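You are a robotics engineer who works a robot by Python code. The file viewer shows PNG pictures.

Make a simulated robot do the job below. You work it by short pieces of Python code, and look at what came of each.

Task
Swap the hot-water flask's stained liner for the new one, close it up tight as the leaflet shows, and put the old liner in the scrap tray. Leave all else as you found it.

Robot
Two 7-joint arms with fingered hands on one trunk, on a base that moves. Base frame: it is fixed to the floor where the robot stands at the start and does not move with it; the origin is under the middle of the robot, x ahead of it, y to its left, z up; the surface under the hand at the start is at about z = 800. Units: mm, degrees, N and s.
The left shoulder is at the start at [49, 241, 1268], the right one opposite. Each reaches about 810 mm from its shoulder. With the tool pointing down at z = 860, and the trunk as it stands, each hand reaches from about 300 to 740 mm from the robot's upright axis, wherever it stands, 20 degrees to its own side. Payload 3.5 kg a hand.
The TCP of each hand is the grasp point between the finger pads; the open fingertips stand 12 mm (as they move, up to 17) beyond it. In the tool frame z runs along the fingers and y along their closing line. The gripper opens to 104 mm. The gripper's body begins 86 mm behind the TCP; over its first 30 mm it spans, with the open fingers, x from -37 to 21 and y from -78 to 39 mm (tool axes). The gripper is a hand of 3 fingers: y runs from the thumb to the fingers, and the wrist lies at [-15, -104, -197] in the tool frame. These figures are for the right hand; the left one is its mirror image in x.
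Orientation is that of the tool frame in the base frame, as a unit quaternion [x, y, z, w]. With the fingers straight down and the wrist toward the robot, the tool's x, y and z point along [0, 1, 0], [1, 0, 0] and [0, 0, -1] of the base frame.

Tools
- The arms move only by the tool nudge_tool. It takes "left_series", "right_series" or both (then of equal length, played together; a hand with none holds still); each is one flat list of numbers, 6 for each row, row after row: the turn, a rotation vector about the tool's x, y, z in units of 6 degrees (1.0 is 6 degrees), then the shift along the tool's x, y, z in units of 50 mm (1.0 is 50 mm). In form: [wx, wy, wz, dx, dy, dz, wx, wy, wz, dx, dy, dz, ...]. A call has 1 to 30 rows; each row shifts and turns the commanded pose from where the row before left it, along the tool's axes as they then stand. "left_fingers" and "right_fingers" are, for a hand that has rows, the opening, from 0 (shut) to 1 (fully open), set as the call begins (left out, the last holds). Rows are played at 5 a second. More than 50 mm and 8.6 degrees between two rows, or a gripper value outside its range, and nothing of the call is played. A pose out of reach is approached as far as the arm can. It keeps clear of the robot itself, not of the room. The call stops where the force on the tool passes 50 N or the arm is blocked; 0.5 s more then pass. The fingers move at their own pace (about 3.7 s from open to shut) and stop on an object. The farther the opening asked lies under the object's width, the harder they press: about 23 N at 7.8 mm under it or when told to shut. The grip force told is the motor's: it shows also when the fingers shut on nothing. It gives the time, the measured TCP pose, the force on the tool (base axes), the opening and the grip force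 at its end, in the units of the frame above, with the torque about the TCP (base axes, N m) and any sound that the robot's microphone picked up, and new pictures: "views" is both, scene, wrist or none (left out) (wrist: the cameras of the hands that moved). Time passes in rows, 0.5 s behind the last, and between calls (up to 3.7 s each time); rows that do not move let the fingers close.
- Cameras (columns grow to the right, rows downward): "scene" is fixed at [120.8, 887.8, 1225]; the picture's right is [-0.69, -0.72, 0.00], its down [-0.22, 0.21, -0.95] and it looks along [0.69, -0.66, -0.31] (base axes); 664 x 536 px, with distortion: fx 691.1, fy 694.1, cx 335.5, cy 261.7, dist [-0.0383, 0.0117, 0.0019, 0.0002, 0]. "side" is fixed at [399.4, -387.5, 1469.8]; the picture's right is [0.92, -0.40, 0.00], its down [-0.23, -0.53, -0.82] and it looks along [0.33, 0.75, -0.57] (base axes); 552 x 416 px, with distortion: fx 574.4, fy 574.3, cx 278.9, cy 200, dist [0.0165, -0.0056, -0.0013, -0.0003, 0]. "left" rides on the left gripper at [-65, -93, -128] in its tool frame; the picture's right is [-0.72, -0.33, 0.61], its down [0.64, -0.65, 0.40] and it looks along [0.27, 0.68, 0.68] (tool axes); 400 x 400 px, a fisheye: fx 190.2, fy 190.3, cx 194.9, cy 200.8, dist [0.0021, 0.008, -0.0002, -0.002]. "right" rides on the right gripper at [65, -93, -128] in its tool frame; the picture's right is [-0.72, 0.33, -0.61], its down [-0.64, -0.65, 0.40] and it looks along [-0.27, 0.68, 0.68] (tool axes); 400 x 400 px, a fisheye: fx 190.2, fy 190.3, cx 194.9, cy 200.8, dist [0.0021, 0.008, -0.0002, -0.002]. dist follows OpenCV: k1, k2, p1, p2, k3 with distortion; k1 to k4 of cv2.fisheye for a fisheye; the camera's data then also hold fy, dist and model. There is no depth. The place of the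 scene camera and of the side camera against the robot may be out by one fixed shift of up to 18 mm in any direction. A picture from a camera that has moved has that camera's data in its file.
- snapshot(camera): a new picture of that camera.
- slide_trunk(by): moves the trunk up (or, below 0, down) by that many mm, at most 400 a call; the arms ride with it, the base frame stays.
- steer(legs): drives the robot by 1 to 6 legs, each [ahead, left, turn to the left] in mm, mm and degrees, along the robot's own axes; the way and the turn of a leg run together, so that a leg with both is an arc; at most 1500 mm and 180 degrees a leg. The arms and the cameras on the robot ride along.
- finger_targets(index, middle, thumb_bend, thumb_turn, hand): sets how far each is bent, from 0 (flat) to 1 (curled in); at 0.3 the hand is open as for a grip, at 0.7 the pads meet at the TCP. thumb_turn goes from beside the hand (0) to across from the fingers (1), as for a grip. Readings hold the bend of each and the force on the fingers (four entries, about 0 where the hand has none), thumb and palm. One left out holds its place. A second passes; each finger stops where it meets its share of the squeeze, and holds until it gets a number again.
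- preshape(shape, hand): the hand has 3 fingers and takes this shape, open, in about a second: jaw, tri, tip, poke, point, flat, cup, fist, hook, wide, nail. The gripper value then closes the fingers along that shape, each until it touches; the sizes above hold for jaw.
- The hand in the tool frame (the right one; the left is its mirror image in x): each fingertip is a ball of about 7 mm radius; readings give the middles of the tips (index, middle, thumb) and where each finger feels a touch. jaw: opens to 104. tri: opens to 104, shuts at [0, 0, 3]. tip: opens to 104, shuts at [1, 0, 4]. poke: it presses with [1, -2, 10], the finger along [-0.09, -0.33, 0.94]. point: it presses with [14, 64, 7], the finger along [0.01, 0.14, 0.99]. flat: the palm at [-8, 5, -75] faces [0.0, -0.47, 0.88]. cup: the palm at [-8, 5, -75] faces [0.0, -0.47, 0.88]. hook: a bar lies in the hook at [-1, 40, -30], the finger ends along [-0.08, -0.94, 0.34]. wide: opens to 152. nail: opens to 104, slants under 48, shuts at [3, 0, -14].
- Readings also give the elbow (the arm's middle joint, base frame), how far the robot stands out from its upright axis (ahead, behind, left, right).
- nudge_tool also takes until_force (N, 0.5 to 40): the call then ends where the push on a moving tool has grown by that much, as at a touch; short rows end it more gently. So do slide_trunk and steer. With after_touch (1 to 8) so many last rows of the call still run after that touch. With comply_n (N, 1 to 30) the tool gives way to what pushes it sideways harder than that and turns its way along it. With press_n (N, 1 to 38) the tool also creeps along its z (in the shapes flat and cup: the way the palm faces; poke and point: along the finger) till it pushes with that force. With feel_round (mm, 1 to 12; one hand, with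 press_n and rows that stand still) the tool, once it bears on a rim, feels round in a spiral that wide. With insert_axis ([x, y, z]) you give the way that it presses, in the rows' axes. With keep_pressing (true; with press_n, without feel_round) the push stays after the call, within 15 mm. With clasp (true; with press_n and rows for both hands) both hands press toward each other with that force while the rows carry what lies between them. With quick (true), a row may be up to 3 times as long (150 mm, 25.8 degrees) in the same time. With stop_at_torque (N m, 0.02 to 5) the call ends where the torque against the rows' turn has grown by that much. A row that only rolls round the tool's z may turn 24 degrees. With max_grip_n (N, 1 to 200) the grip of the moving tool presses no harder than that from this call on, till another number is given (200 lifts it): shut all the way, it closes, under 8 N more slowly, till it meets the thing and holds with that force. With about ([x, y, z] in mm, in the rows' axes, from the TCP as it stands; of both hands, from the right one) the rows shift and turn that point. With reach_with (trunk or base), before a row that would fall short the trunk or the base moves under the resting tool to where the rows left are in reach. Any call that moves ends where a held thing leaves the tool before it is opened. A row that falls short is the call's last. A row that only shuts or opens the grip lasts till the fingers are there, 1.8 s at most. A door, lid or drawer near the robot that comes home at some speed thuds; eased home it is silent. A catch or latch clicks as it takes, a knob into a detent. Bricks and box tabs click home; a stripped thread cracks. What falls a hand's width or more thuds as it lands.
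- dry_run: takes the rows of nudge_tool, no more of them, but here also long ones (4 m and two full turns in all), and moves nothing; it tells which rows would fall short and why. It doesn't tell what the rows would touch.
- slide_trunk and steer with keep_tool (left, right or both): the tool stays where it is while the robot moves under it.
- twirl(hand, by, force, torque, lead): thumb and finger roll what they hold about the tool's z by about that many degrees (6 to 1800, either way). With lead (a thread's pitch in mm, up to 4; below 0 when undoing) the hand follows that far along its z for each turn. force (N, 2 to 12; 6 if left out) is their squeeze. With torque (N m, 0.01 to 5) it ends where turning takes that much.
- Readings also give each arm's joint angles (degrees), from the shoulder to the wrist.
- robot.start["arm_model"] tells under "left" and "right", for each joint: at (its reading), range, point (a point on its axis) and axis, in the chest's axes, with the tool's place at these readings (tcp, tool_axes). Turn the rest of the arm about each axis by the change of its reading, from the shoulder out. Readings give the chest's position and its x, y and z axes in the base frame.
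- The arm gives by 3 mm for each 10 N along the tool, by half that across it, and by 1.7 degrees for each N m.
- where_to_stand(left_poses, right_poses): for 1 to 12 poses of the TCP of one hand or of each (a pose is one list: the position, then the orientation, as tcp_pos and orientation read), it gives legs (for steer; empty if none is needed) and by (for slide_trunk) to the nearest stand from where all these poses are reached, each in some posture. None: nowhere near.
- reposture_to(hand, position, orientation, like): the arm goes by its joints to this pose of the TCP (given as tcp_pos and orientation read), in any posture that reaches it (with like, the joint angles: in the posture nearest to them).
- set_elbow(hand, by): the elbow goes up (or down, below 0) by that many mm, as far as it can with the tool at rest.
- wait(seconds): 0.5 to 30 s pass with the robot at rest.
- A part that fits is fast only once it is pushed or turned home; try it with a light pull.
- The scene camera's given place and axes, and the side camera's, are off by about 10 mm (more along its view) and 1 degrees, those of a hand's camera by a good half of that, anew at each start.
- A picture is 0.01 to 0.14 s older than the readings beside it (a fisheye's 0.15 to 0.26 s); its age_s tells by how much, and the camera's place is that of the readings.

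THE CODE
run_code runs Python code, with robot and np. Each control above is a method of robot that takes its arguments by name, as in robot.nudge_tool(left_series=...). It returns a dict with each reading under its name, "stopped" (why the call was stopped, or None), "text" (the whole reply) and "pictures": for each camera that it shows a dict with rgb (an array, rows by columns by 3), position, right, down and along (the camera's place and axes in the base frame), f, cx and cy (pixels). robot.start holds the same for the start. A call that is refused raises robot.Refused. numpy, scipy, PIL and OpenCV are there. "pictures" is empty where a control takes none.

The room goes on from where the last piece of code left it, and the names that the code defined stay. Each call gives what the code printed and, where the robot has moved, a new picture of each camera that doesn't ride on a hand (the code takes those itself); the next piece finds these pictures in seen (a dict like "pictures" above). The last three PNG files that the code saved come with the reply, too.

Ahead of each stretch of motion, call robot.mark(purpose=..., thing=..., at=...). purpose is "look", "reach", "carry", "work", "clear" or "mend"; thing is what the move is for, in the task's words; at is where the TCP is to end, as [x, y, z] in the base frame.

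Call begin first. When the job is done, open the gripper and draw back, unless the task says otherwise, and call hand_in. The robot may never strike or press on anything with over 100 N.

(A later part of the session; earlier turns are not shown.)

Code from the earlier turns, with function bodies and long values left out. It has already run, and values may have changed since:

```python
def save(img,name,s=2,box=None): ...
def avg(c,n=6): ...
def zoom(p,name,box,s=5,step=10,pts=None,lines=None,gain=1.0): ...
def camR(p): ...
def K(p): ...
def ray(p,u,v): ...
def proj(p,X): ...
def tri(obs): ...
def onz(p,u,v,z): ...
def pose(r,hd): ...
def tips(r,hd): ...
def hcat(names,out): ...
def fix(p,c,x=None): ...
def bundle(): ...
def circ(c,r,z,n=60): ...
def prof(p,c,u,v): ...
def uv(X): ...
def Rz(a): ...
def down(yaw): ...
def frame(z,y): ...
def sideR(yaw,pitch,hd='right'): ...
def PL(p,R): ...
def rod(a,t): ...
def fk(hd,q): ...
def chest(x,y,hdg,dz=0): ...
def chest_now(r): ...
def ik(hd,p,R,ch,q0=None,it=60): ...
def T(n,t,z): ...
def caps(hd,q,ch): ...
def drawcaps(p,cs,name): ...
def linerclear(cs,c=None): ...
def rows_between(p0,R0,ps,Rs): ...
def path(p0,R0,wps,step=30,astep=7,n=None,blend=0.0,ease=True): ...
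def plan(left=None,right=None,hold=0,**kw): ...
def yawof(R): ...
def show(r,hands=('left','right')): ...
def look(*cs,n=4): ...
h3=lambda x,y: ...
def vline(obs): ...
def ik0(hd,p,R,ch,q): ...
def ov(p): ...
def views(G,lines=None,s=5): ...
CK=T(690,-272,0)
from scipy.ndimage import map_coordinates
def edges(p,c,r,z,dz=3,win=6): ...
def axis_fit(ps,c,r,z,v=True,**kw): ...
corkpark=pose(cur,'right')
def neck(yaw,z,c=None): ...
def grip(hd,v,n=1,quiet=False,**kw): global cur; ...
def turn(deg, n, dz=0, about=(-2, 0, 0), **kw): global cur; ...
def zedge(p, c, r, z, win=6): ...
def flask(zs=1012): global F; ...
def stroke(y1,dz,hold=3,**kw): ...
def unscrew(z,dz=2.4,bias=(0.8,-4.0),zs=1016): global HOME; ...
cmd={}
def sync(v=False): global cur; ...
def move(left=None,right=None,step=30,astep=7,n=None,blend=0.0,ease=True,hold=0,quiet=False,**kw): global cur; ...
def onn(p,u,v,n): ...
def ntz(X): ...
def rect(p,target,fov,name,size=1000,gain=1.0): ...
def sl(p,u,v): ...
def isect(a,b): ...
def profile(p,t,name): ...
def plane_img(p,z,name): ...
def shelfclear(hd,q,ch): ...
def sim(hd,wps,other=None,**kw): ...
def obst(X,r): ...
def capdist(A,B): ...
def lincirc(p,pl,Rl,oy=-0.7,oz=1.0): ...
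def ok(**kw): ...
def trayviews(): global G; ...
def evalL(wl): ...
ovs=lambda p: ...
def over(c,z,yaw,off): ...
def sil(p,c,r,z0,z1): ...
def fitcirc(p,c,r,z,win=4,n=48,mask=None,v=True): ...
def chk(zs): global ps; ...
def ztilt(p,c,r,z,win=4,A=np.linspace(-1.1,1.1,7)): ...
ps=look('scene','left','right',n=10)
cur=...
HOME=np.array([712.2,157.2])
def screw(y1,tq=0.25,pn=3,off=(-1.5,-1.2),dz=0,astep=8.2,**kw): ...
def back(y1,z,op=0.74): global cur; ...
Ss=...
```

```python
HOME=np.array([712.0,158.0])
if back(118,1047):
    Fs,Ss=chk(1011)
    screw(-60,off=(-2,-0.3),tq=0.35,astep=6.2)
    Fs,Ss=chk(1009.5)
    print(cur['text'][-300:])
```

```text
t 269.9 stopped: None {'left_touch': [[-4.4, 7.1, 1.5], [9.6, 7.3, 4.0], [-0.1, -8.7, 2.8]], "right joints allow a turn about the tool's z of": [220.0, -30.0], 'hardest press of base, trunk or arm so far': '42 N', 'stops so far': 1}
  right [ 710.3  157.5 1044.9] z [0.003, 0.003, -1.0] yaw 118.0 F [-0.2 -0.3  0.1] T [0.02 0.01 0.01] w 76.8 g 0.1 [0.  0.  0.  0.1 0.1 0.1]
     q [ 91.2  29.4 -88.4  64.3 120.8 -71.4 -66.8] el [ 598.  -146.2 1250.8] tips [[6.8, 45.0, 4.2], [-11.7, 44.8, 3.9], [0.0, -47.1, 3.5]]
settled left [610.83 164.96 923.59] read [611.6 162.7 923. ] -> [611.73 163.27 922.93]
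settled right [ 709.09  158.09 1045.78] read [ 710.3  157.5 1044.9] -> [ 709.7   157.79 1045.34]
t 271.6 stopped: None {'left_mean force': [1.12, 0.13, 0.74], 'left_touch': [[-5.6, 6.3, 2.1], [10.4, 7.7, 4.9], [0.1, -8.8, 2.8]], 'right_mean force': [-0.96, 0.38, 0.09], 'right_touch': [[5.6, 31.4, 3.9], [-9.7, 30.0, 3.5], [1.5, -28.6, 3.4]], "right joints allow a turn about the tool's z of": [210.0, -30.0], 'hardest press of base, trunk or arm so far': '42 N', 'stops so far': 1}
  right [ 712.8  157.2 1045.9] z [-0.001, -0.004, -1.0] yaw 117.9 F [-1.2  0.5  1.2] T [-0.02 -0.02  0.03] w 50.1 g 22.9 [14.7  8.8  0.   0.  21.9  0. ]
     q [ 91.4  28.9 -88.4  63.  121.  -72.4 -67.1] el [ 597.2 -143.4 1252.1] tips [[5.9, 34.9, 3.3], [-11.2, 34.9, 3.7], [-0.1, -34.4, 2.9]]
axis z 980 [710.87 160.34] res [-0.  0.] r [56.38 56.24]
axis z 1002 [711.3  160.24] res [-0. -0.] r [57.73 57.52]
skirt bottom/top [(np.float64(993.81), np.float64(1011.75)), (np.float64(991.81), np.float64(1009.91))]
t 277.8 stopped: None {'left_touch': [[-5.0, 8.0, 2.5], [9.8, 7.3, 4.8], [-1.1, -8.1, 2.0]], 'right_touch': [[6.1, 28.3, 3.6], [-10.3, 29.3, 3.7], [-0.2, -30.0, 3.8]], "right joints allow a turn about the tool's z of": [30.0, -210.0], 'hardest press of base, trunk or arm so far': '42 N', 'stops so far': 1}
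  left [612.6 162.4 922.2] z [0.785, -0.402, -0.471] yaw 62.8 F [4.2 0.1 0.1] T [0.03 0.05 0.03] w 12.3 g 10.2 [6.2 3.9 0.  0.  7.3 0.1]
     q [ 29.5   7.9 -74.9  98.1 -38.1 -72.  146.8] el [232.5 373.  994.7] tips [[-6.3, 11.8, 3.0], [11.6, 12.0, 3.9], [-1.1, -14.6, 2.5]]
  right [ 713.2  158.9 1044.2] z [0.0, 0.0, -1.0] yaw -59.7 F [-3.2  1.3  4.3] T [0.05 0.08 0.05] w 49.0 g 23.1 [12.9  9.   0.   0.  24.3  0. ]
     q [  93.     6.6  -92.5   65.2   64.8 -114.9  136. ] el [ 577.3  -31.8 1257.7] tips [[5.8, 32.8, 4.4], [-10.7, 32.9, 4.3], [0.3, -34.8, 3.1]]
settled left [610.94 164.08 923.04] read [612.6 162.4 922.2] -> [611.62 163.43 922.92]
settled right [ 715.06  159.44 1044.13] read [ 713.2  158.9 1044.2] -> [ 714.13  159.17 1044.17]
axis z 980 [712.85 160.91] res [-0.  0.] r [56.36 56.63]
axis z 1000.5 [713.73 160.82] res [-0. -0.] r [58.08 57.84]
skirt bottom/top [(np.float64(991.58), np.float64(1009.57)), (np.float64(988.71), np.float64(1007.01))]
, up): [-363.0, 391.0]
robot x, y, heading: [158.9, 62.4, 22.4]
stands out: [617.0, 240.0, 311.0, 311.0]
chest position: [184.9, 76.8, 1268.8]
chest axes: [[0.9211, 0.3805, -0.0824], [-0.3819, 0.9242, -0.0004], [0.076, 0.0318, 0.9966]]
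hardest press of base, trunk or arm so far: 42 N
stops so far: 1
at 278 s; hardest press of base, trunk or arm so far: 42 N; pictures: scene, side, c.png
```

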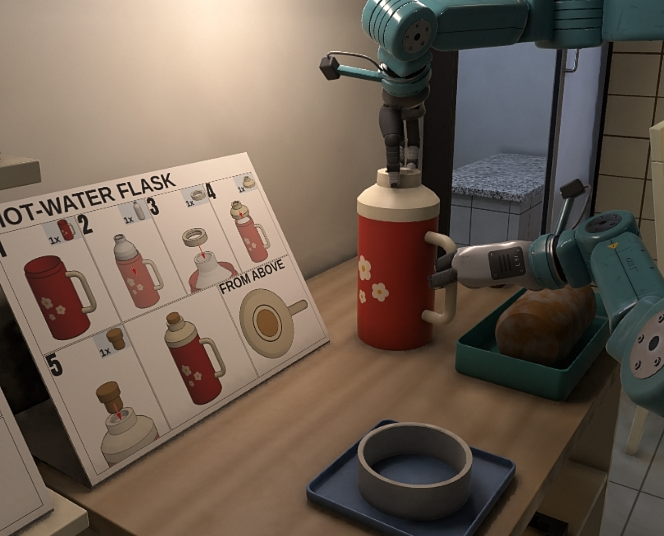

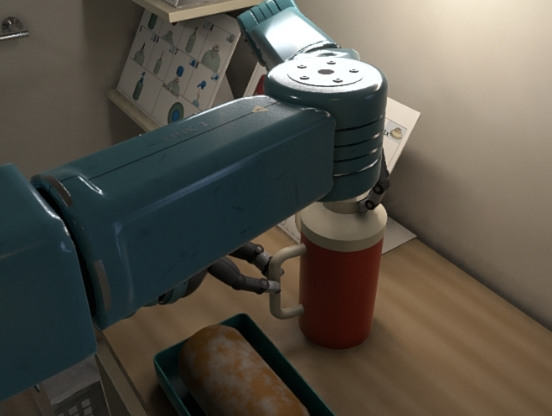

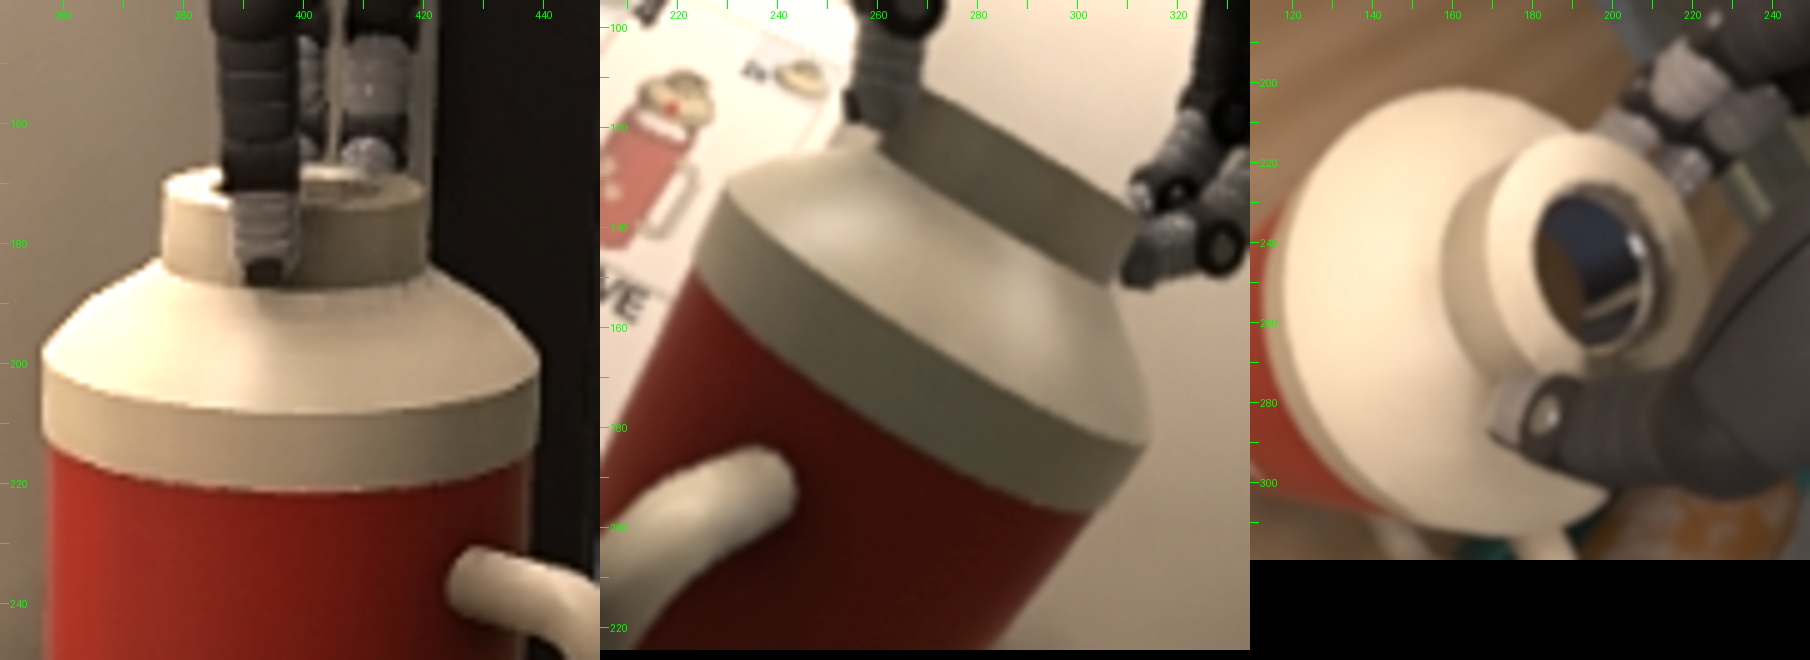

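```python
HOME=np.array([712.5,160.3]);F=HOME.copy()
if back(80,1045):
    Fs,Ss=chk(1009.5)
    screw(-10,off=(-2,-0.3),tq=0.4,astep=3.2,pn=0,dz=-1)
    Fs,Ss=chk(1009.5)
    print(cur['text'][-300:])
```

```text
t 283.4 stopped: None {'left_touch': [[-5.3, 7.2, 2.0], [11.1, 6.9, 4.3], [0.2, -10.1, 2.6]], "right joints allow a turn about the tool's z of": [170.0, -70.0], 'hardest press of base, trunk or arm so far': '42 N', 'stops so far': 1}
  right [ 714.2  160.8 1043. ] z [-0.004, 0.0, -1.0] yaw 79.8 F [ 0.8  0.3 -0.4] T [-0.01 -0.03 -0.03] w 77.1 g 0.0 [0.  0.1 0.1 0.  0.  0.1]
     q [ 95.4  38.9 -96.1  87.4  98.1 -48.  -12. ] el [ 593.5 -195.6 1265.4] tips [[6.5, 46.6, 3.4], [-10.8, 44.3, 3.4], [1.6, -47.1, 3.0]]
settled left [610.64 164.25 922.34] read [611.3 162.8 922.5] -> [611.3  163.47 922.67]
settled right [ 713.75  160.86 1044.52] read [ 714.2  160.8 1043. ] -> [ 713.97  160.83 1043.76]
t 285.0 stopped: None {'left_mean force': [-0.04, -0.15, 0.55], 'left_touch': [[-5.1, 5.8, 1.9], [11.2, 6.4, 3.8], [-0.1, -9.3, 2.1]], 'right_mean force': [0.81, -0.22, -0.06], 'right_touch': [[6.1, 28.3, 4.2], [-10.0, 29.1, 5.8], [0.3, -30.4, 3.7]], "right joints allow a turn about the tool's z of": [180.0, -70.0], 'hardest press of base, trunk or arm so far': '42 N', 'stops so far': 1}
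  right [ 710.7  160.5 1042.3] z [-0.002, -0.004, -1.0] yaw 80.1 F [ 0.1 -1.4  0.5] T [-0.07  0.05 -0.01] w 49.8 g 22.9 [14.8  7.7  0.1  0.  22.9  0. ]
     q [ 96.4  39.1 -97.5  88.2  98.8 -47.4 -12.1] el [ 593.2 -196.2 1271.7] tips [[6.8, 32.6, 3.4], [-13.2, 33.1, 3.9], [-0.4, -35.8, 3.0]]
axis z 980 [710.77 161.59] res [-0. -0.] r [56.44 56.51]
axis z 1000.5 [711.3  161.46] res [-0.  0.] r [57.97 57.7 ]
skirt bottom/top [(np.float64(991.43), np.float64(1009.34)), (np.float64(988.01), np.float64(1006.25))]
t 288.9 stopped: stopped in row 11 (right hand): the torque grew by the amount asked; the commanded pose is now the measured one {'left_touch': [[-4.9, 7.2, 2.2], [9.8, 8.3, 4.2], [-0.3, -7.3, 1.8]], 'right_touch': [[6.0, 28.3, 3.4], [-9.5, 27.2, 3.9], [-0.1, -30.5, 2.9]], "right joints allow a turn about the tool's z of": [150.0, -100.0], 'hardest press of base, trunk or arm so far': '42 N', 'stops so far': 1, 'stopped in row 11 (right hand)': 'the torque grew by the amount asked; the commanded pose is now the measured one'}
  right [ 711.   160.7 1042.6] z [0.001, -0.004, -1.0] yaw 51.0 F [-0.4 -2.8 -0.6] T [-0.08  0.08  0.28] w 48.0 g 22.6 [14.   6.4  0.   0.  23.3  0. ]
     q [ 101.5   38.9 -104.    99.8   69.   -49.6   42.4] el [ 593.1 -196.8 1292.3] tips [[6.5, 32.4, 3.3], [-11.5, 32.1, 4.3], [0.2, -35.5, 3.4]]
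t 288.9 stopped: stopped in row 11 (right hand): the torque grew by the amount asked; the commanded pose is now the measured one {'left_touch': [[-4.9, 7.2, 2.2], [9.8, 8.3, 4.2], [-0.3, -7.3, 1.8]], 'right_touch': [[6.0, 28.3, 3.4], [-9.5, 27.2, 3.9], [-0.1, -30.5, 2.9]], "right joints allow a turn about the tool's z of": [150.0, -100.0], 'hardest press of base, trunk or arm so far': '42 N', 'stops so far': 1, 'stopped in row 11 (right hand)': 'the torque grew by the amount asked; the commanded pose is now the measured one'}
  left [612.  163.9 923.8] z [0.785, -0.4, -0.473] yaw 62.9 F [ 0.1  2.5 -0.4] T [-0.01  0.05 -0.04] w 13.1 g 11.9 [7.3 5.3 0.1 0.  9.6 0.1]
     q [ 29.4   8.4 -74.8  98.8 -37.9 -72.1 146.6] el [229.1 373.2 993.7] tips [[-6.0, 10.7, 3.3], [10.2, 13.4, 3.8], [0.4, -12.5, 2.4]]
settled left [611.46 165.73 922.06] read [612.  163.9 923.8] -> [611.38 164.15 922.76]
settled right [ 710.34  160.49 1043.59] read [ 711.   160.7 1042.6] -> [ 710.67  160.6  1043.09]
axis z 980 [710.76 159.13] res [-0. -0.] r [56.54 56.41]
axis z 1000.5 [711.29 159.38] res [0. 0.] r [58.   57.59]
skirt bottom/top [(np.float64(990.91), np.float64(1008.83)), (np.float64(988.32), np.float64(1006.45))]
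osition: [185.3, 76.4, 1268.5]
chest axes: [[0.9211, 0.3805, -0.0828], [-0.3818, 0.9242, 0.0001], [0.0765, 0.0316, 0.9966]]
hardest press of base, trunk or arm so far: 42 N
stops so far: 1
stopped in row 11 (right hand): the torque grew by the amount asked; the commanded pose is now the measured one
at 289 s; hardest press of base, trunk or arm so far: 42 N; pictures: scene, side, c.png
```

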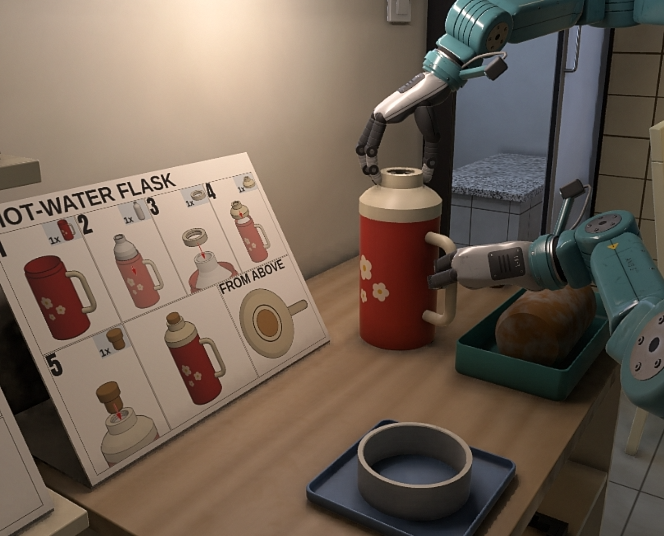

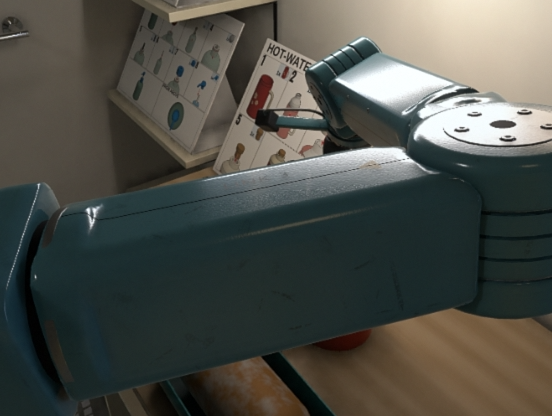

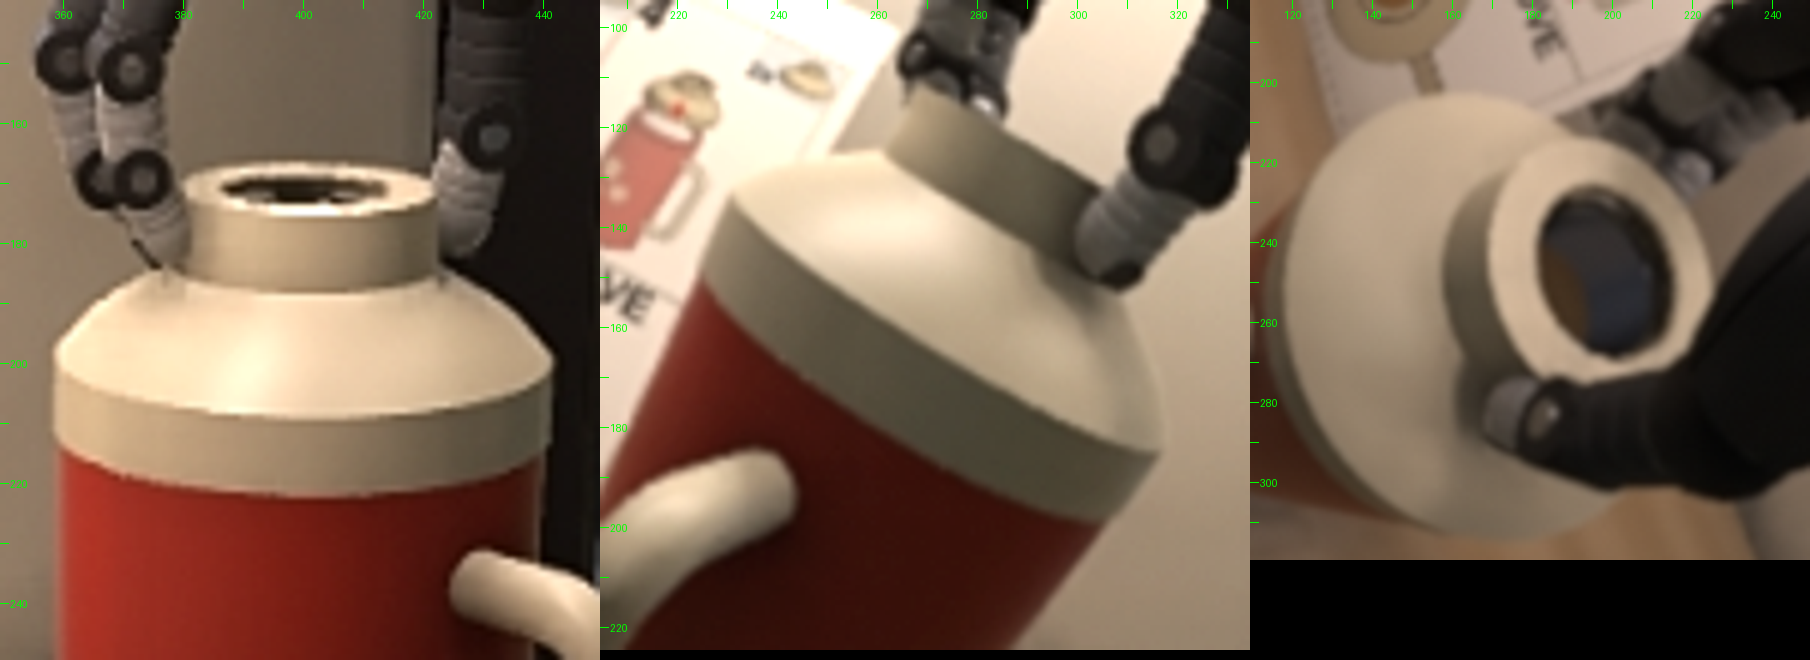

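```python
turn(-21,14,about=(-2,0,0),stop_at_torque=0.5);cmd.pop('right',None)
print([l for l in cur['text'].split('\n') if 'sound' in l or 'heard' in l])
sync(True)
Fs,Ss=chk(1009.5)
```

```text
t 293.5 stopped: stopped in row 14 (right hand): the torque grew by the amount asked; the commanded pose is now the measured one {'left_touch': [[-5.1, 7.9, 0.6], [9.0, 7.4, 4.9], [0.1, -6.5, 0.7]], 'right_touch': [[5.6, 28.3, 3.9], [-10.9, 25.7, 4.4], [1.9, -32.2, 3.2]], "right joints allow a turn about the tool's z of": [130.0, -120.0], 'hardest press of base, trunk or arm so far': '42 N', 'stops so far': 1, 'stopped in row 14 (right hand)': 'the torque grew by the amount asked; the commanded pose is now the measured one'}
  left [611.2 172.6 924. ] z [0.789, -0.39, -0.475] yaw 63.4 F [-0.5  6.4  0.1] T [ 0.03 -0.01 -0.02] w 12.6 g 13.1 [6.8 6.7 0.  0.  7.4 0. ]
     q [ 29.5   9.  -74.4  99.1 -38.  -72.3 146.4] el [228.1 372.9 997.6] tips [[-6.0, 10.7, 3.3], [11.2, 13.3, 4.1], [-1.2, -11.8, 2.0]]
  right [ 711.   160.1 1043.7] z [-0.005, -0.009, -1.0] yaw 32.9 F [-0.2 -5.6  0.4] T [-0.13  0.18  0.69] w 47.6 g 23.0 [14.1  5.6  0.1  0.  24.5  0. ]
     q [ 101.1   36.1 -102.9  102.6   59.2  -61.8   66.7] el [ 593.9 -184.8 1288.6] tips [[7.7, 32.2, 3.5], [-12.3, 31.7, 4.6], [1.4, -37.3, 2.9]]
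[]
settled left [611.18 172.42 922.93] read [611.2 172.6 924. ] -> [611.19 172.51 923.47]
settled right [ 709.77  158.72 1044.17] read [ 711.   160.1 1043.7] -> [ 710.39  159.41 1043.93]
axis z 980 [708.44 156.83] res [-0. -0.] r [56.4  56.57]
axis z 1000.5 [709.11 157.65] res [-0. -0.] r [58.02 57.62]
skirt bottom/top [(np.float64(991.22), np.float64(1009.03)), (np.float64(990.0), np.float64(1008.25))]
at 293 s; hardest press of base, trunk or arm so far: 42 N; pictures: scene, side, c.png
```

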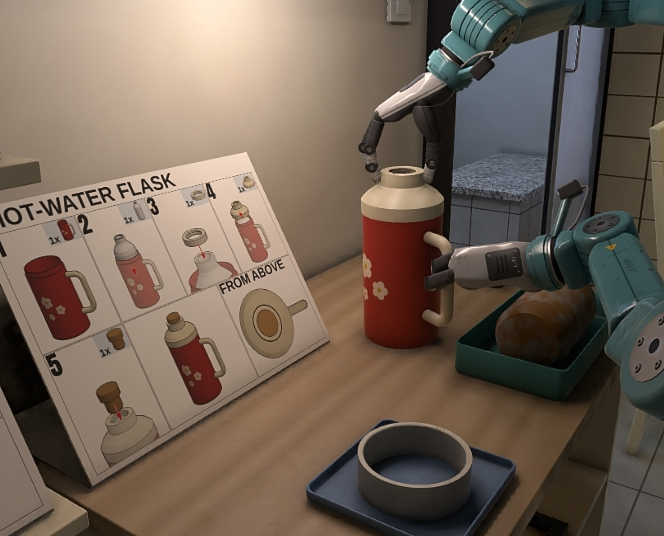

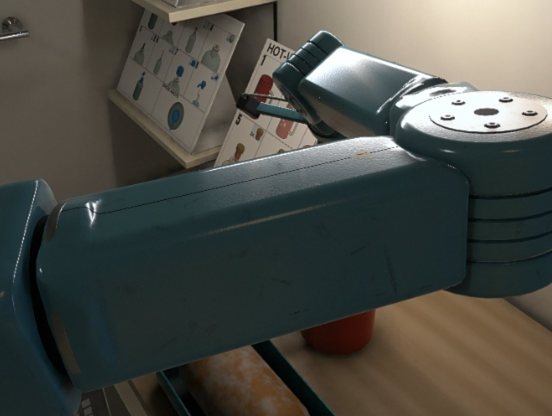

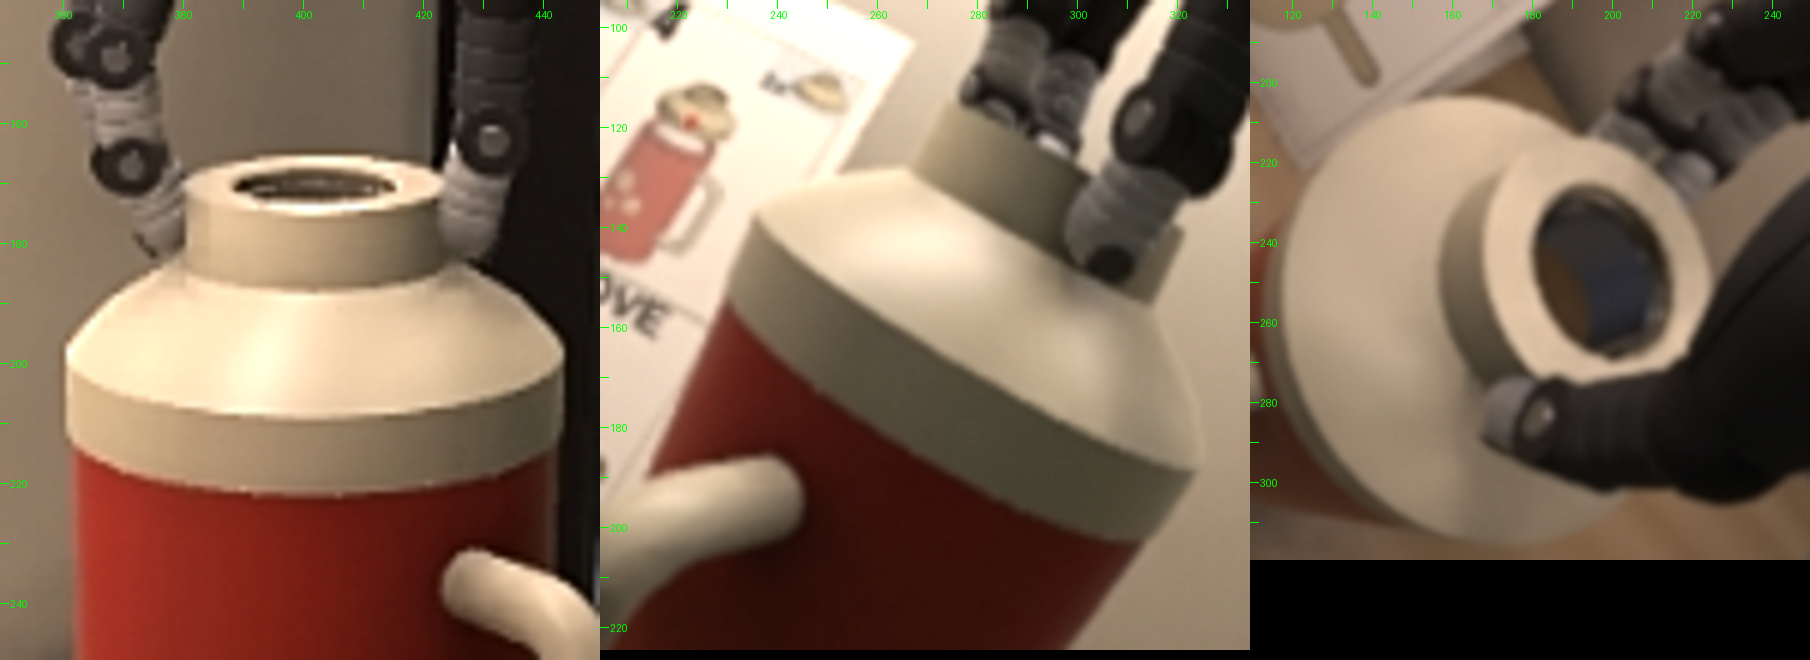

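```python
def flower_ang(v=True):
    ps_=look('scene','left',n=6);p=ps_[0]
    ct=axis_fit(ps_,F,56.6,978,v=False,dz=3,win=6);cb=axis_fit(ps_,ct+[1,0],56.6,850,v=False,dz=3,win=8)
    c=cb+(ct-cb)*(885-850)/128
    A=np.radians(np.arange(50,175,.25));Z=np.arange(860,945,.4)
    X=np.stack([c[0]+56.6*np.cos(A)[None]+0*Z[:,None],c[1]+56.6*np.sin(A)[None]+0*Z[:,None],Z[:,None]+0*A[None]],-1)
    u=proj(p,X.reshape(-1,3));im=np.stack([map_coordinates(p['rgb'][...,k].astype(float),[u[:,1],u[:,0]],order=1) for k in range(3)],-1).reshape(len(Z),len(A),3)
    from scipy import ndimage as ni
    m=im[...,1]/(im[...,0]+1)>.5;l,n=ni.label(m);out=[]
    for i in range(1,n+1):
        if (l==i).sum()>500:
            y,x=ni.center_of_mass(l==i);out.append((round(50+x*.25,2),round(860+y*.4,1)))
    if v: print('top',ct,'bottom',cb,'flowers (ang,z)',out,'hand yaw %.1f'%yawof(pose(cur,'right')[1]))
    return out
F=Fs.copy()
f0=flower_ang()
cur=robot.nudge_tool(right_series=[0.0]*12+[0,0,1.5/6,0,0,0]*9,about=[-2,0,0],press_n=9,stop_at_torque=0.42);cmd.pop('right',None);cmd.pop('left',None);show(cur);sync(True)
f1=flower_ang()
Fs,Ss=chk(1009.5)
```

```text
top [708.45 156.75] bottom [704.8  158.85] flowers (ang,z) [(np.float64(62.12), np.float64(903.3)), (np.float64(96.58), np.float64(891.7)), (np.float64(169.91), np.float64(905.8))] hand yaw 32.9
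t 296.0 stopped: None {'left_touch': [[-5.0, 7.0, 1.9], [10.2, 7.2, 4.0], [0.2, -7.5, 1.1]], 'right_touch': [[3.8, 25.5, 3.4], [-9.7, 26.9, 5.8], [-1.5, -32.4, 3.7]], "right joints allow a turn about the tool's z of": [110.0, -130.0], 'hardest press of base, trunk or arm so far': '42 N', 'stops so far': 1}
  left [613.8 170.6 923.6] z [0.789, -0.393, -0.472] yaw 63.2 F [5.3 3.5 0.5] T [0.07 0.   0.  ] w 13.7 g 13.2 [7.9 7.5 0.  0.  8.7 0.2]
     q [ 29.6   8.7 -74.4  98.7 -38.  -72.1 146.5] el [227.1 372.7 995.1] tips [[-5.4, 11.5, 3.1], [10.8, 12.6, 3.7], [-1.7, -12.5, 1.7]]
  right [ 711.7  159.7 1041.3] z [0.006, 0.001, -1.0] yaw 19.1 F [-4.6 -4.2 10.2] T [-0.03 -0.05  0.47] w 47.0 g 23.2 [12.  10.3  0.1  0.  24.1  0.1]
     q [  99.9   32.5 -102.1  102.6   54.6  -71.7   82.3] el [ 596.6 -163.3 1286.6] tips [[6.3, 28.6, 3.2], [-12.0, 32.0, 4.2], [-1.3, -37.0, 3.3]]
settled left [612.39 170.61 923.32] read [613.8 170.6 923.6] -> [613.1  170.6  923.46]
settled right [ 710.89  160.13 1042.83] read [ 711.7  159.7 1041.3] -> [ 711.3   159.91 1042.06]
top [710.22 151.91] bottom [713.53 147.37] flowers (ang,z) [(np.float64(59.32), np.float64(871.1)), (np.float64(95.44), np.float64(888.1)), (np.float64(169.03), np.float64(900.2)), (np.float64(63.5), np.float64(914.1))] hand yaw 19.1
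axis z 980 [710.24 151.97] res [ 0. -0.] r [56.37 56.48]
axis z 1000.5 [710.86 152.31] res [-0.  0.] r [57.76 57.68]
skirt bottom/top [(np.float64(991.44), np.float64(1009.44)), (np.float64(989.12), np.float64(1007.39))]
at 296 s; hardest press of base, trunk or arm so far: 42 N; pictures: scene, side, c.png
```

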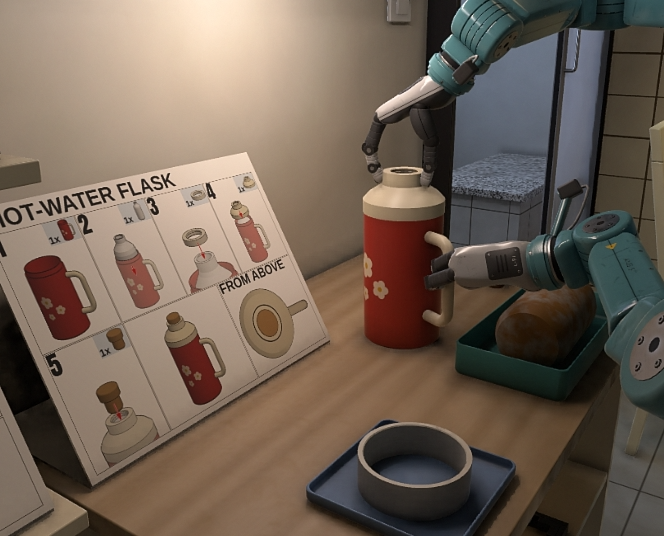

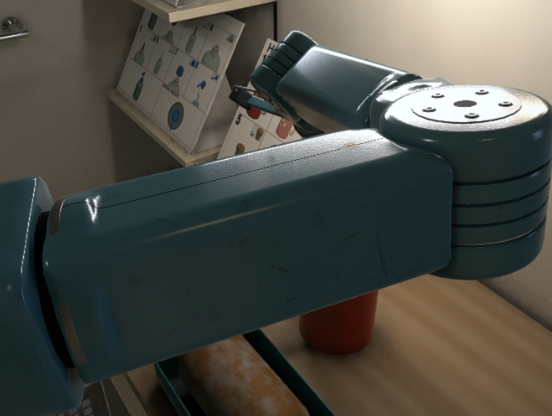

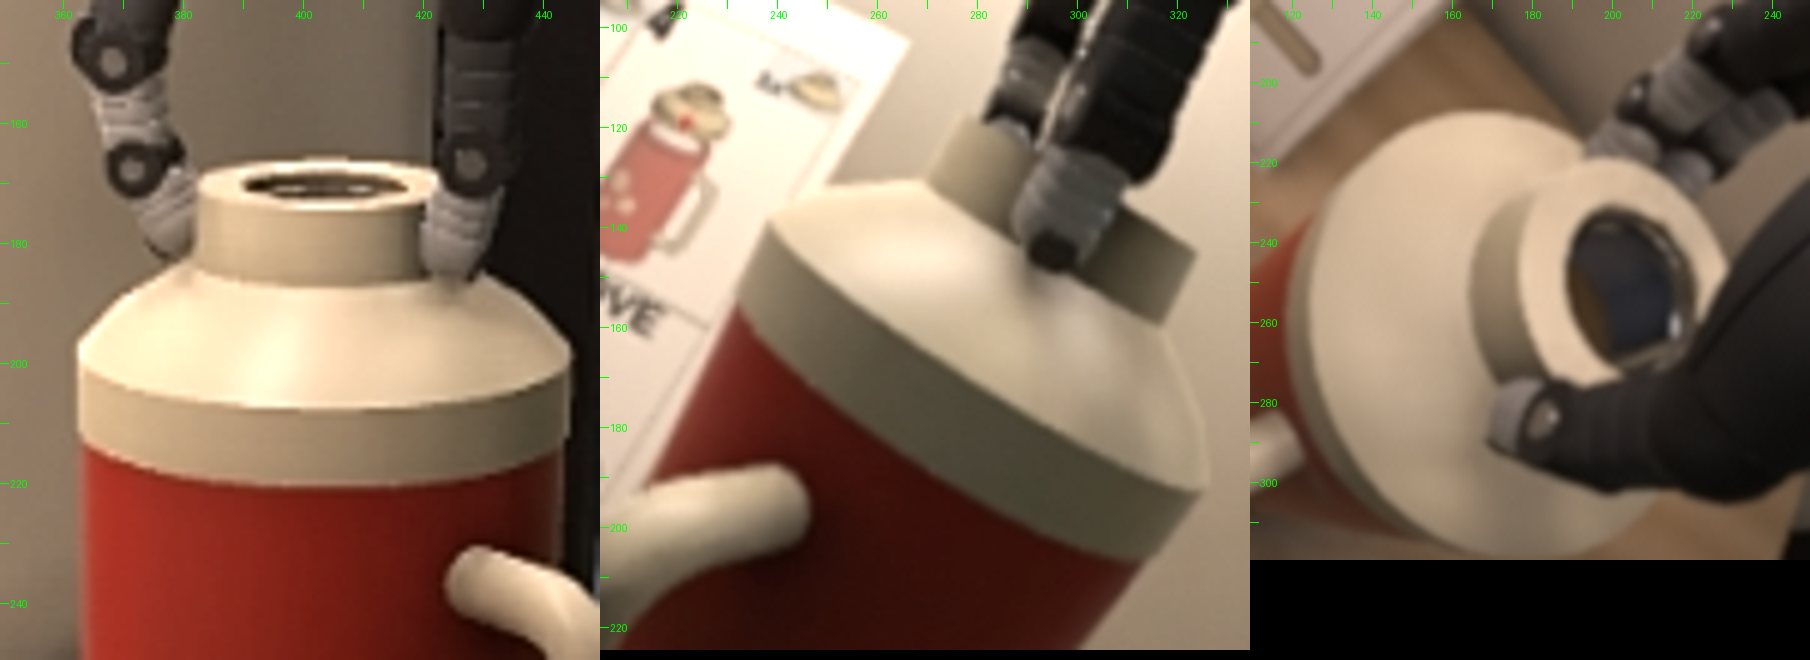

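```python
print(corkpark)
robot.mark(purpose='reach',thing='cork',at=[730,-128,843])
sync();p,R=pose(cur,'right')
e=(corkpark[0]+[0,0,24],corkpark[1])
w=[(p+[0,-2,35],down(19)),((718,40,1070),down(16)),((728,-105,985),down(12)),(e[0]+[0,0,35],e[1]),e]
sim('right',w,step=30,blend=1)
if ok(right=w+[corkpark],step=30,blend=1):
    a=plan(right=w,step=30,blend=1)['right_series']
    cur=robot.nudge_tool(right_series=[0,0,-1/6,0,0,-1.5/50]*2+[0,0,2/6,0,0,0]+[0.0]*6+a,right_fingers=0.72);cmd.pop('right',None);cmd.pop('left',None);show(cur)
    sync(True)
    F=Fs.copy();f2=flower_ang()
    Fs,Ss=chk(1009.5)
```

```text
(array([ 729.62, -127.67,  843.05]), Rotation.from_matrix(array([[-0.2 ,  0.98,  0.  ],
                            [ 0.98,  0.2 ,  0.  ],
                            [ 0.  ,  0.  , -1.  ]])))
right [ 712.  155. 1053.] [ 101.   34. -102.  103.   56.  -72.   81.] 0.0 [ 595. -169. 1292.] liner 266 shelf 140
right [ 713.  119. 1073.] [ 104.   40. -101.  108.   58.  -73.   79.] 0.0 [ 588. -204. 1301.] liner 303 shelf 128
right [ 717.   65. 1070.] [ 104.   50. -102.  115.   58.  -72.   77.] 0.0 [ 573. -253. 1297.] liner 344 shelf 136
right [ 720.   13. 1053.] [ 103.   59. -104.  119.   55.  -69.   75.] 0.0 [ 551. -297. 1287.] liner 377 shelf 154
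right [ 723.  -36. 1025.] [ 101.   68. -106.  120.   51.  -65.   72.] 0.0 [ 526. -333. 1274.] liner 406 shelf 179
right [726. -83. 995.] [  98.   75. -109.  120.   47.  -58.   70.] 0.0 [ 501. -359. 1264.] liner 436 shelf 206
right [ 729. -112.  952.] [  93.   77. -112.  116.   41.  -51.   72.] 0.0 [ 491. -368. 1253.] liner 453 shelf 244
right [ 729. -125.  898.] [  86.   75. -114.  111.   32.  -44.   79.] 0.0 [ 498. -361. 1239.] liner 458 shelf 291
right [ 730. -128.  867.] [  81.   72. -115.  107.   26.  -41.   84.] 0.0 [ 505. -352. 1228.] liner 459 shelf 294
t 300.6 stopped: None {'left_touch': [[-4.3, 6.5, 0.8], [11.0, 7.4, 3.6], [1.1, -9.0, 1.4]], "right joints allow a turn about the tool's z of": [140.0, -30.0], 'hardest press of base, trunk or arm so far': '42 N', 'stops so far': 1}
  left [612.2 167.7 923.6] z [0.787, -0.396, -0.473] yaw 63.1 F [1.2 0.2 0.9] T [-0.01 -0.01 -0.01] w 12.4 g 6.7 [2.3 3.3 0.1 0.1 5.4 0. ]
     q [ 29.4   8.6 -74.6  98.7 -38.1 -72.1 146.6] el [227.8 372.  996.9] tips [[-5.0, 10.0, 3.0], [10.6, 12.7, 3.2], [-0.2, -14.1, 3.4]]
  right [ 721.3 -128.6  864.6] z [-0.011, -0.001, -1.0] yaw 10.7 F [ 0.1  0.1 -0.2] T [-0.01  0.01  0.03] w 73.5 g 0.0 [0.  0.  0.  0.  0.1 0. ]
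     q [  80.5   72.4 -114.3  107.7   26.5  -41.9   84.6] el [ 503.2 -355.2 1228. ] tips [[5.8, 44.0, 4.2], [-11.8, 43.7, 3.9], [0.3, -45.7, 2.5]]
settled left [611.48 168.82 924.42] read [612.2 167.7 923.6] -> [611.84 168.26 924.01]
settled right [ 722.72 -128.52  865.87] read [ 721.3 -128.6  864.6] -> [ 722.01 -128.56  865.23]
top [705.39 149.39] bottom [706.13 155.2 ] flowers (ang,z) [(np.float64(59.32), np.float64(873.9)), (np.float64(96.26), np.float64(891.0)), (np.float64(168.99), np.float64(901.7)), (np.float64(64.29), np.float64(917.4))] hand yaw 10.7
axis z 980 [705.44 149.37] res [0. 0.] r [59.21 56.53]
axis z 1000.5 [706.23 149.39] res [-0.  0.] r [60.36 57.9 ]
skirt bottom/top [(np.float64(991.12), np.float64(1009.06)), (np.float64(990.57), np.float64(1008.45))]
at 301 s; hardest press of base, trunk or arm so far: 42 N; pictures: scene, side, c.png
```

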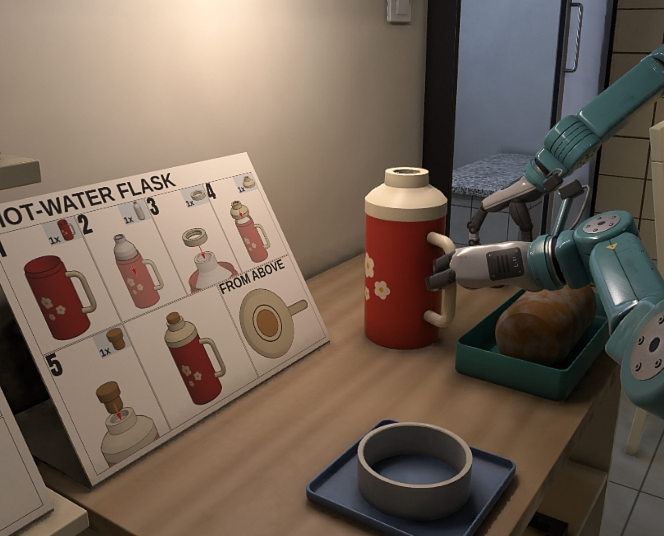

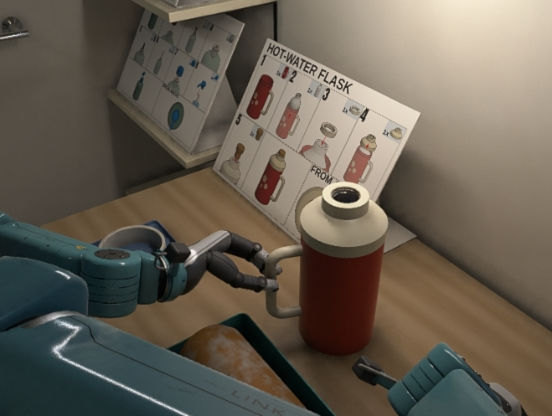

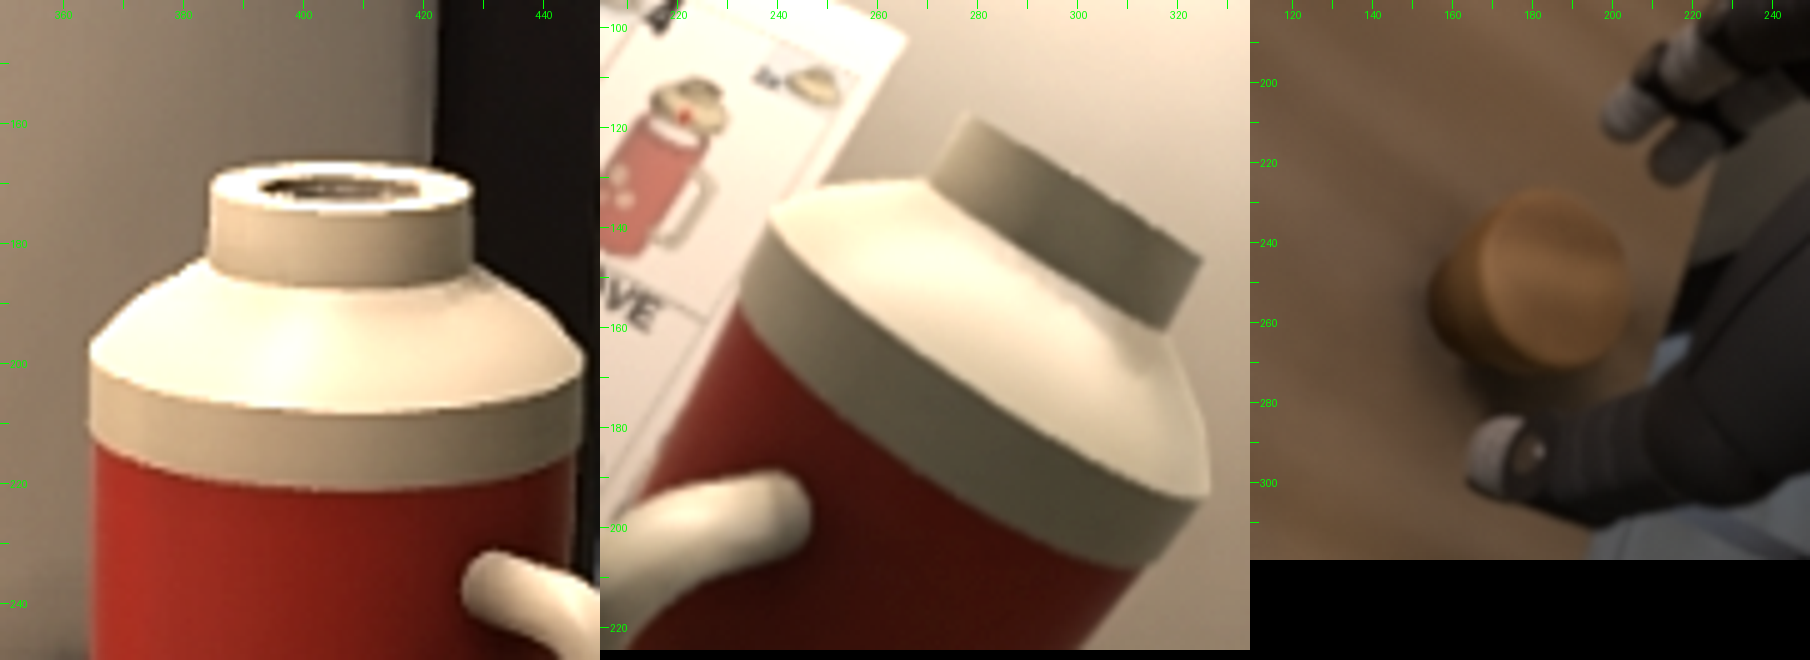

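```python
ps=look('scene','left','side','right')
F=axis_fit(ps[:3],(705,149),56.6,975,dz=4,win=5)
axis_fit(ps[:3],F,56.6,850,dz=4,win=6)
axis_fit(ps[:3],F,57.9,1000,dz=3,win=4)
NK=axis_fit(ps[:3],F,30.5,1040,dz=3,win=4)
fitcirc(ps[2],NK,18.7,1051,win=3)
c0=onz(ps[3],(186,249),846)[:2] if True else None
print(c0)
CK,rk=fitcirc(ps[3],c0,22,846,win=3)
zoom(ps[3],'a.png',(140,205,230,295),7,pts=proj(ps[3],circ(CK,rk,846,24)),gain=1.5)
zoom(ps[2],'b.png',(295,170,395,270),6,pts=proj(ps[2],circ(NK,18.7,1051,24)),gain=1.3)
hcat(['a.png','b.png'],'c.png')
```

```text
axis z 975 [706.78 148.7 ] res [ 0.74 -0.9   0.81] r [59.37 55.99 56.27]
axis z 850 [709.16 151.89] res [ 0.24 -0.29  0.26] r [56.34 57.88 56.45]
axis z 1000 [707.3  148.91] res [ 0.52 -0.63  0.57] r [60.34 57.34 55.73]
axis z 1040 [708.63 149.17] res [-0.41  0.51 -0.45] r [30.45 29.33 30.38]
circle z 1051 [706.09 146.31] r 18.68 med res 0.13
Traceback (most recent call last):
  File "code103", line 7, in <module>
    c0=onz(ps[3],(186,249),846)[:2] if True else None
       ~~~^^^^^^^^^^^^^^^^^^^^^
TypeError: onz() missing 1 required positional argument: 'z'
at 301 s; hardest press of base, trunk or arm so far: 42 N; pictures: none, as the robot has not moved
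```

```python
c0=onz(ps[3],186,249,846)[:2]
print(c0)
CK,rk=fitcirc(ps[3],c0,22,846,win=3)
zoom(ps[3],'a.png',(140,205,230,295),7,pts=proj(ps[3],circ(CK,rk,846,24)),gain=1.5)
zoom(ps[2],'b.png',(295,170,395,270),6,pts=proj(ps[2],circ(NK,18.7,1051,24)),gain=1.3)
hcat(['a.png','b.png'],'c.png')
```

```text
[ 728.08 -130.43]
circle z 846 [ 729.41 -130.65] r 22.08 med res 0.22
at 301 s; hardest press of base, trunk or arm so far: 42 N; pictures: c.png
```

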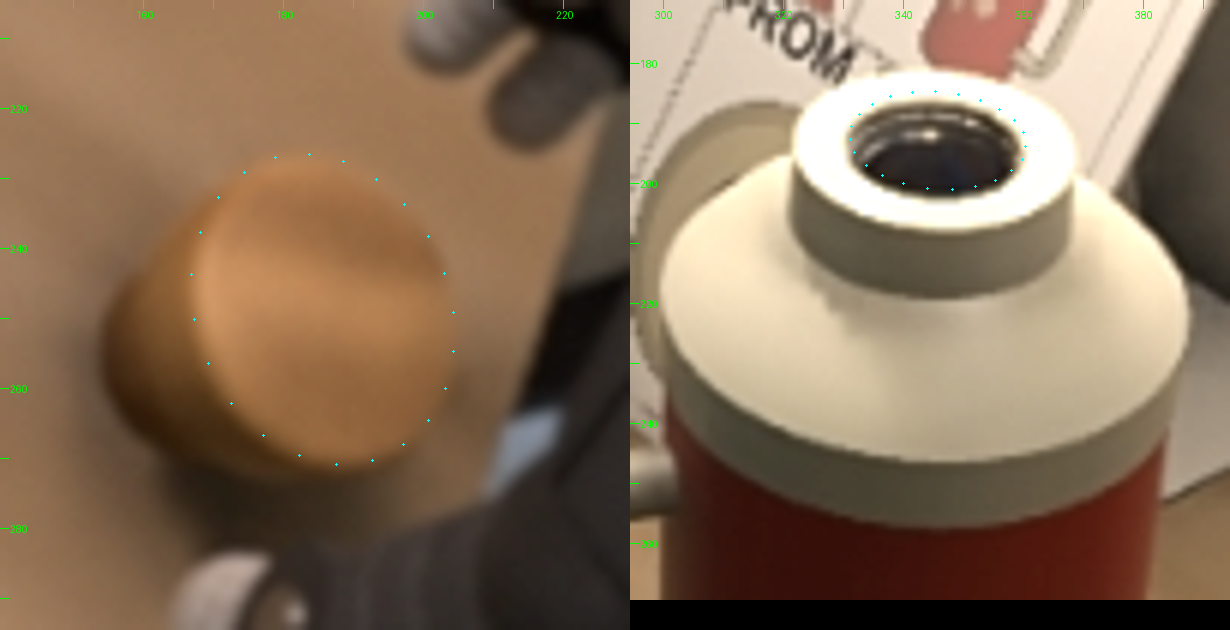

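```python
CK=np.array([729.6,-130.6])
e=over(CK,842.5,11.5,[-2,-1])
move(right=[(e[0]+[0,0,12],e[1]),e],step=8,blend=.5,right_fingers=0.62,quiet=True)
grip('right',0.2,quiet=True);show(cur,['right']);sync(True)
if cur['right_finger_force']>15 and cur['right_grip_width']>30:
    robot.mark(purpose='carry',thing='cork',at=[709,151,1062])
    p,R=pose(cur,'right');NK=np.array([708.3,149.0])
    e=over(NK,1099,14,[-2,-1])
    w=[(p+[0,0,50],down(11.5)),((725,-85,1020),down(12)),((716,40,1122),down(13)),(e[0]+[0,-8,18],e[1]),e]
    if ok(right=w,step=30,blend=.8):
        move(right=w,step=30,blend=.8,quiet=True);show(cur,['right']);sync(True)
        ps=look('scene','left','right')
        Nn=axis_fit(ps[:2],NK,30.5,1040,dz=3,win=4);Cc=axis_fit(ps[:2],NK,16.8,1068,dz=4,win=6);Ch=axis_fit(ps[:2],NK,16.8,1080,dz=2,win=6)
        zoom(ps[0],'a.png',(370,120,445,195),8,gain=1.3)
        zoom(ps[1],'b.png',(260,65,360,165),6,gain=1.0)
        hcat(['a.png','b.png'],'c.png')
```

```text
t 303.2 stopped: None {'left_mean force': [-0.18, -0.53, -0.05], 'left_touch': [[-4.9, 5.3, 0.2], [10.8, 7.0, 3.6], [-0.8, -9.3, 1.9]], 'right_mean force': [0.2, -0.15, 0.21], 'right_touch': [[5.6, 20.3, 4.3], [-10.4, 21.6, 3.9], [-0.2, -22.0, 2.0]], "right joints allow a turn about the tool's z of": [150.0, -30.0], 'hardest press of base, trunk or arm so far': '42 N', 'stops so far': 1}
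  right [ 731.7 -128.2  841.9] z [0.0, 0.0, -1.0] yaw 11.4 F [-1.  -0.1  1. ] T [ 0.01  0.01 -0.02] w 37.2 g 23.2 [13.7  7.   0.1  0.  20.8  0. ]
     q [  76.6   69.4 -113.7  102.8   22.5  -38.8   87.7] el [ 509.1 -343.  1218.4] tips [[6.0, 24.8, 4.7], [-12.2, 26.5, 2.6], [-0.1, -25.9, 2.7]]
settled left [611.39 168.84 924.44] read [612.2 167.7 923.6] -> [611.82 168.26 924.01]
settled right [ 730.33 -127.77  843.09] read [ 731.7 -128.2  841.9] -> [ 730.6  -128.21  842.5 ]
t 307.3 stopped: None {'left_touch': [[-4.7, 5.7, 0.9], [9.6, 7.4, 4.3], [-0.1, -8.9, 1.1]], 'right_touch': [[5.9, 21.0, 2.4], [-9.6, 22.0, 3.0], [-0.4, -21.8, 2.3]], "right joints allow a turn about the tool's z of": [110.0, -140.0], 'hardest press of base, trunk or arm so far': '42 N', 'stops so far': 1}
  right [ 711.1  151.3 1099.3] z [0.002, 0.003, -1.0] yaw 13.8 F [ 0.6  0.4 -0.7] T [0.01 0.02 0.02] w 34.7 g 22.8 [14.2  8.5  0.   0.1 22.   0.1]
     q [106.2  33.  -99.2 103.6  61.6 -78.7  83.5] el [ 592.9 -167.2 1316.5] tips [[6.0, 24.8, 4.7], [-11.4, 25.6, 4.4], [0.5, -26.5, 2.7]]
settled left [611.36 168.8  924.43] read [612.1 167.7 923.6] -> [611.77 168.26 924.02]
settled right [ 710.58  151.67 1099.63] read [ 711.1  151.3 1099.3] -> [ 709.81  151.33 1099.23]
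axis z 1040 [709.65 148.76] res [ 0. -0.] r [30.41 29.45]
axis z 1068 [706.81 148.7 ] res [0. 0.] r [18.86 16.06]
axis z 1080 [707.24 148.51] res [0. 0.] r [19.16 16.13]
at 307 s; hardest press of base, trunk or arm so far: 42 N; pictures: scene, side, c.png
```

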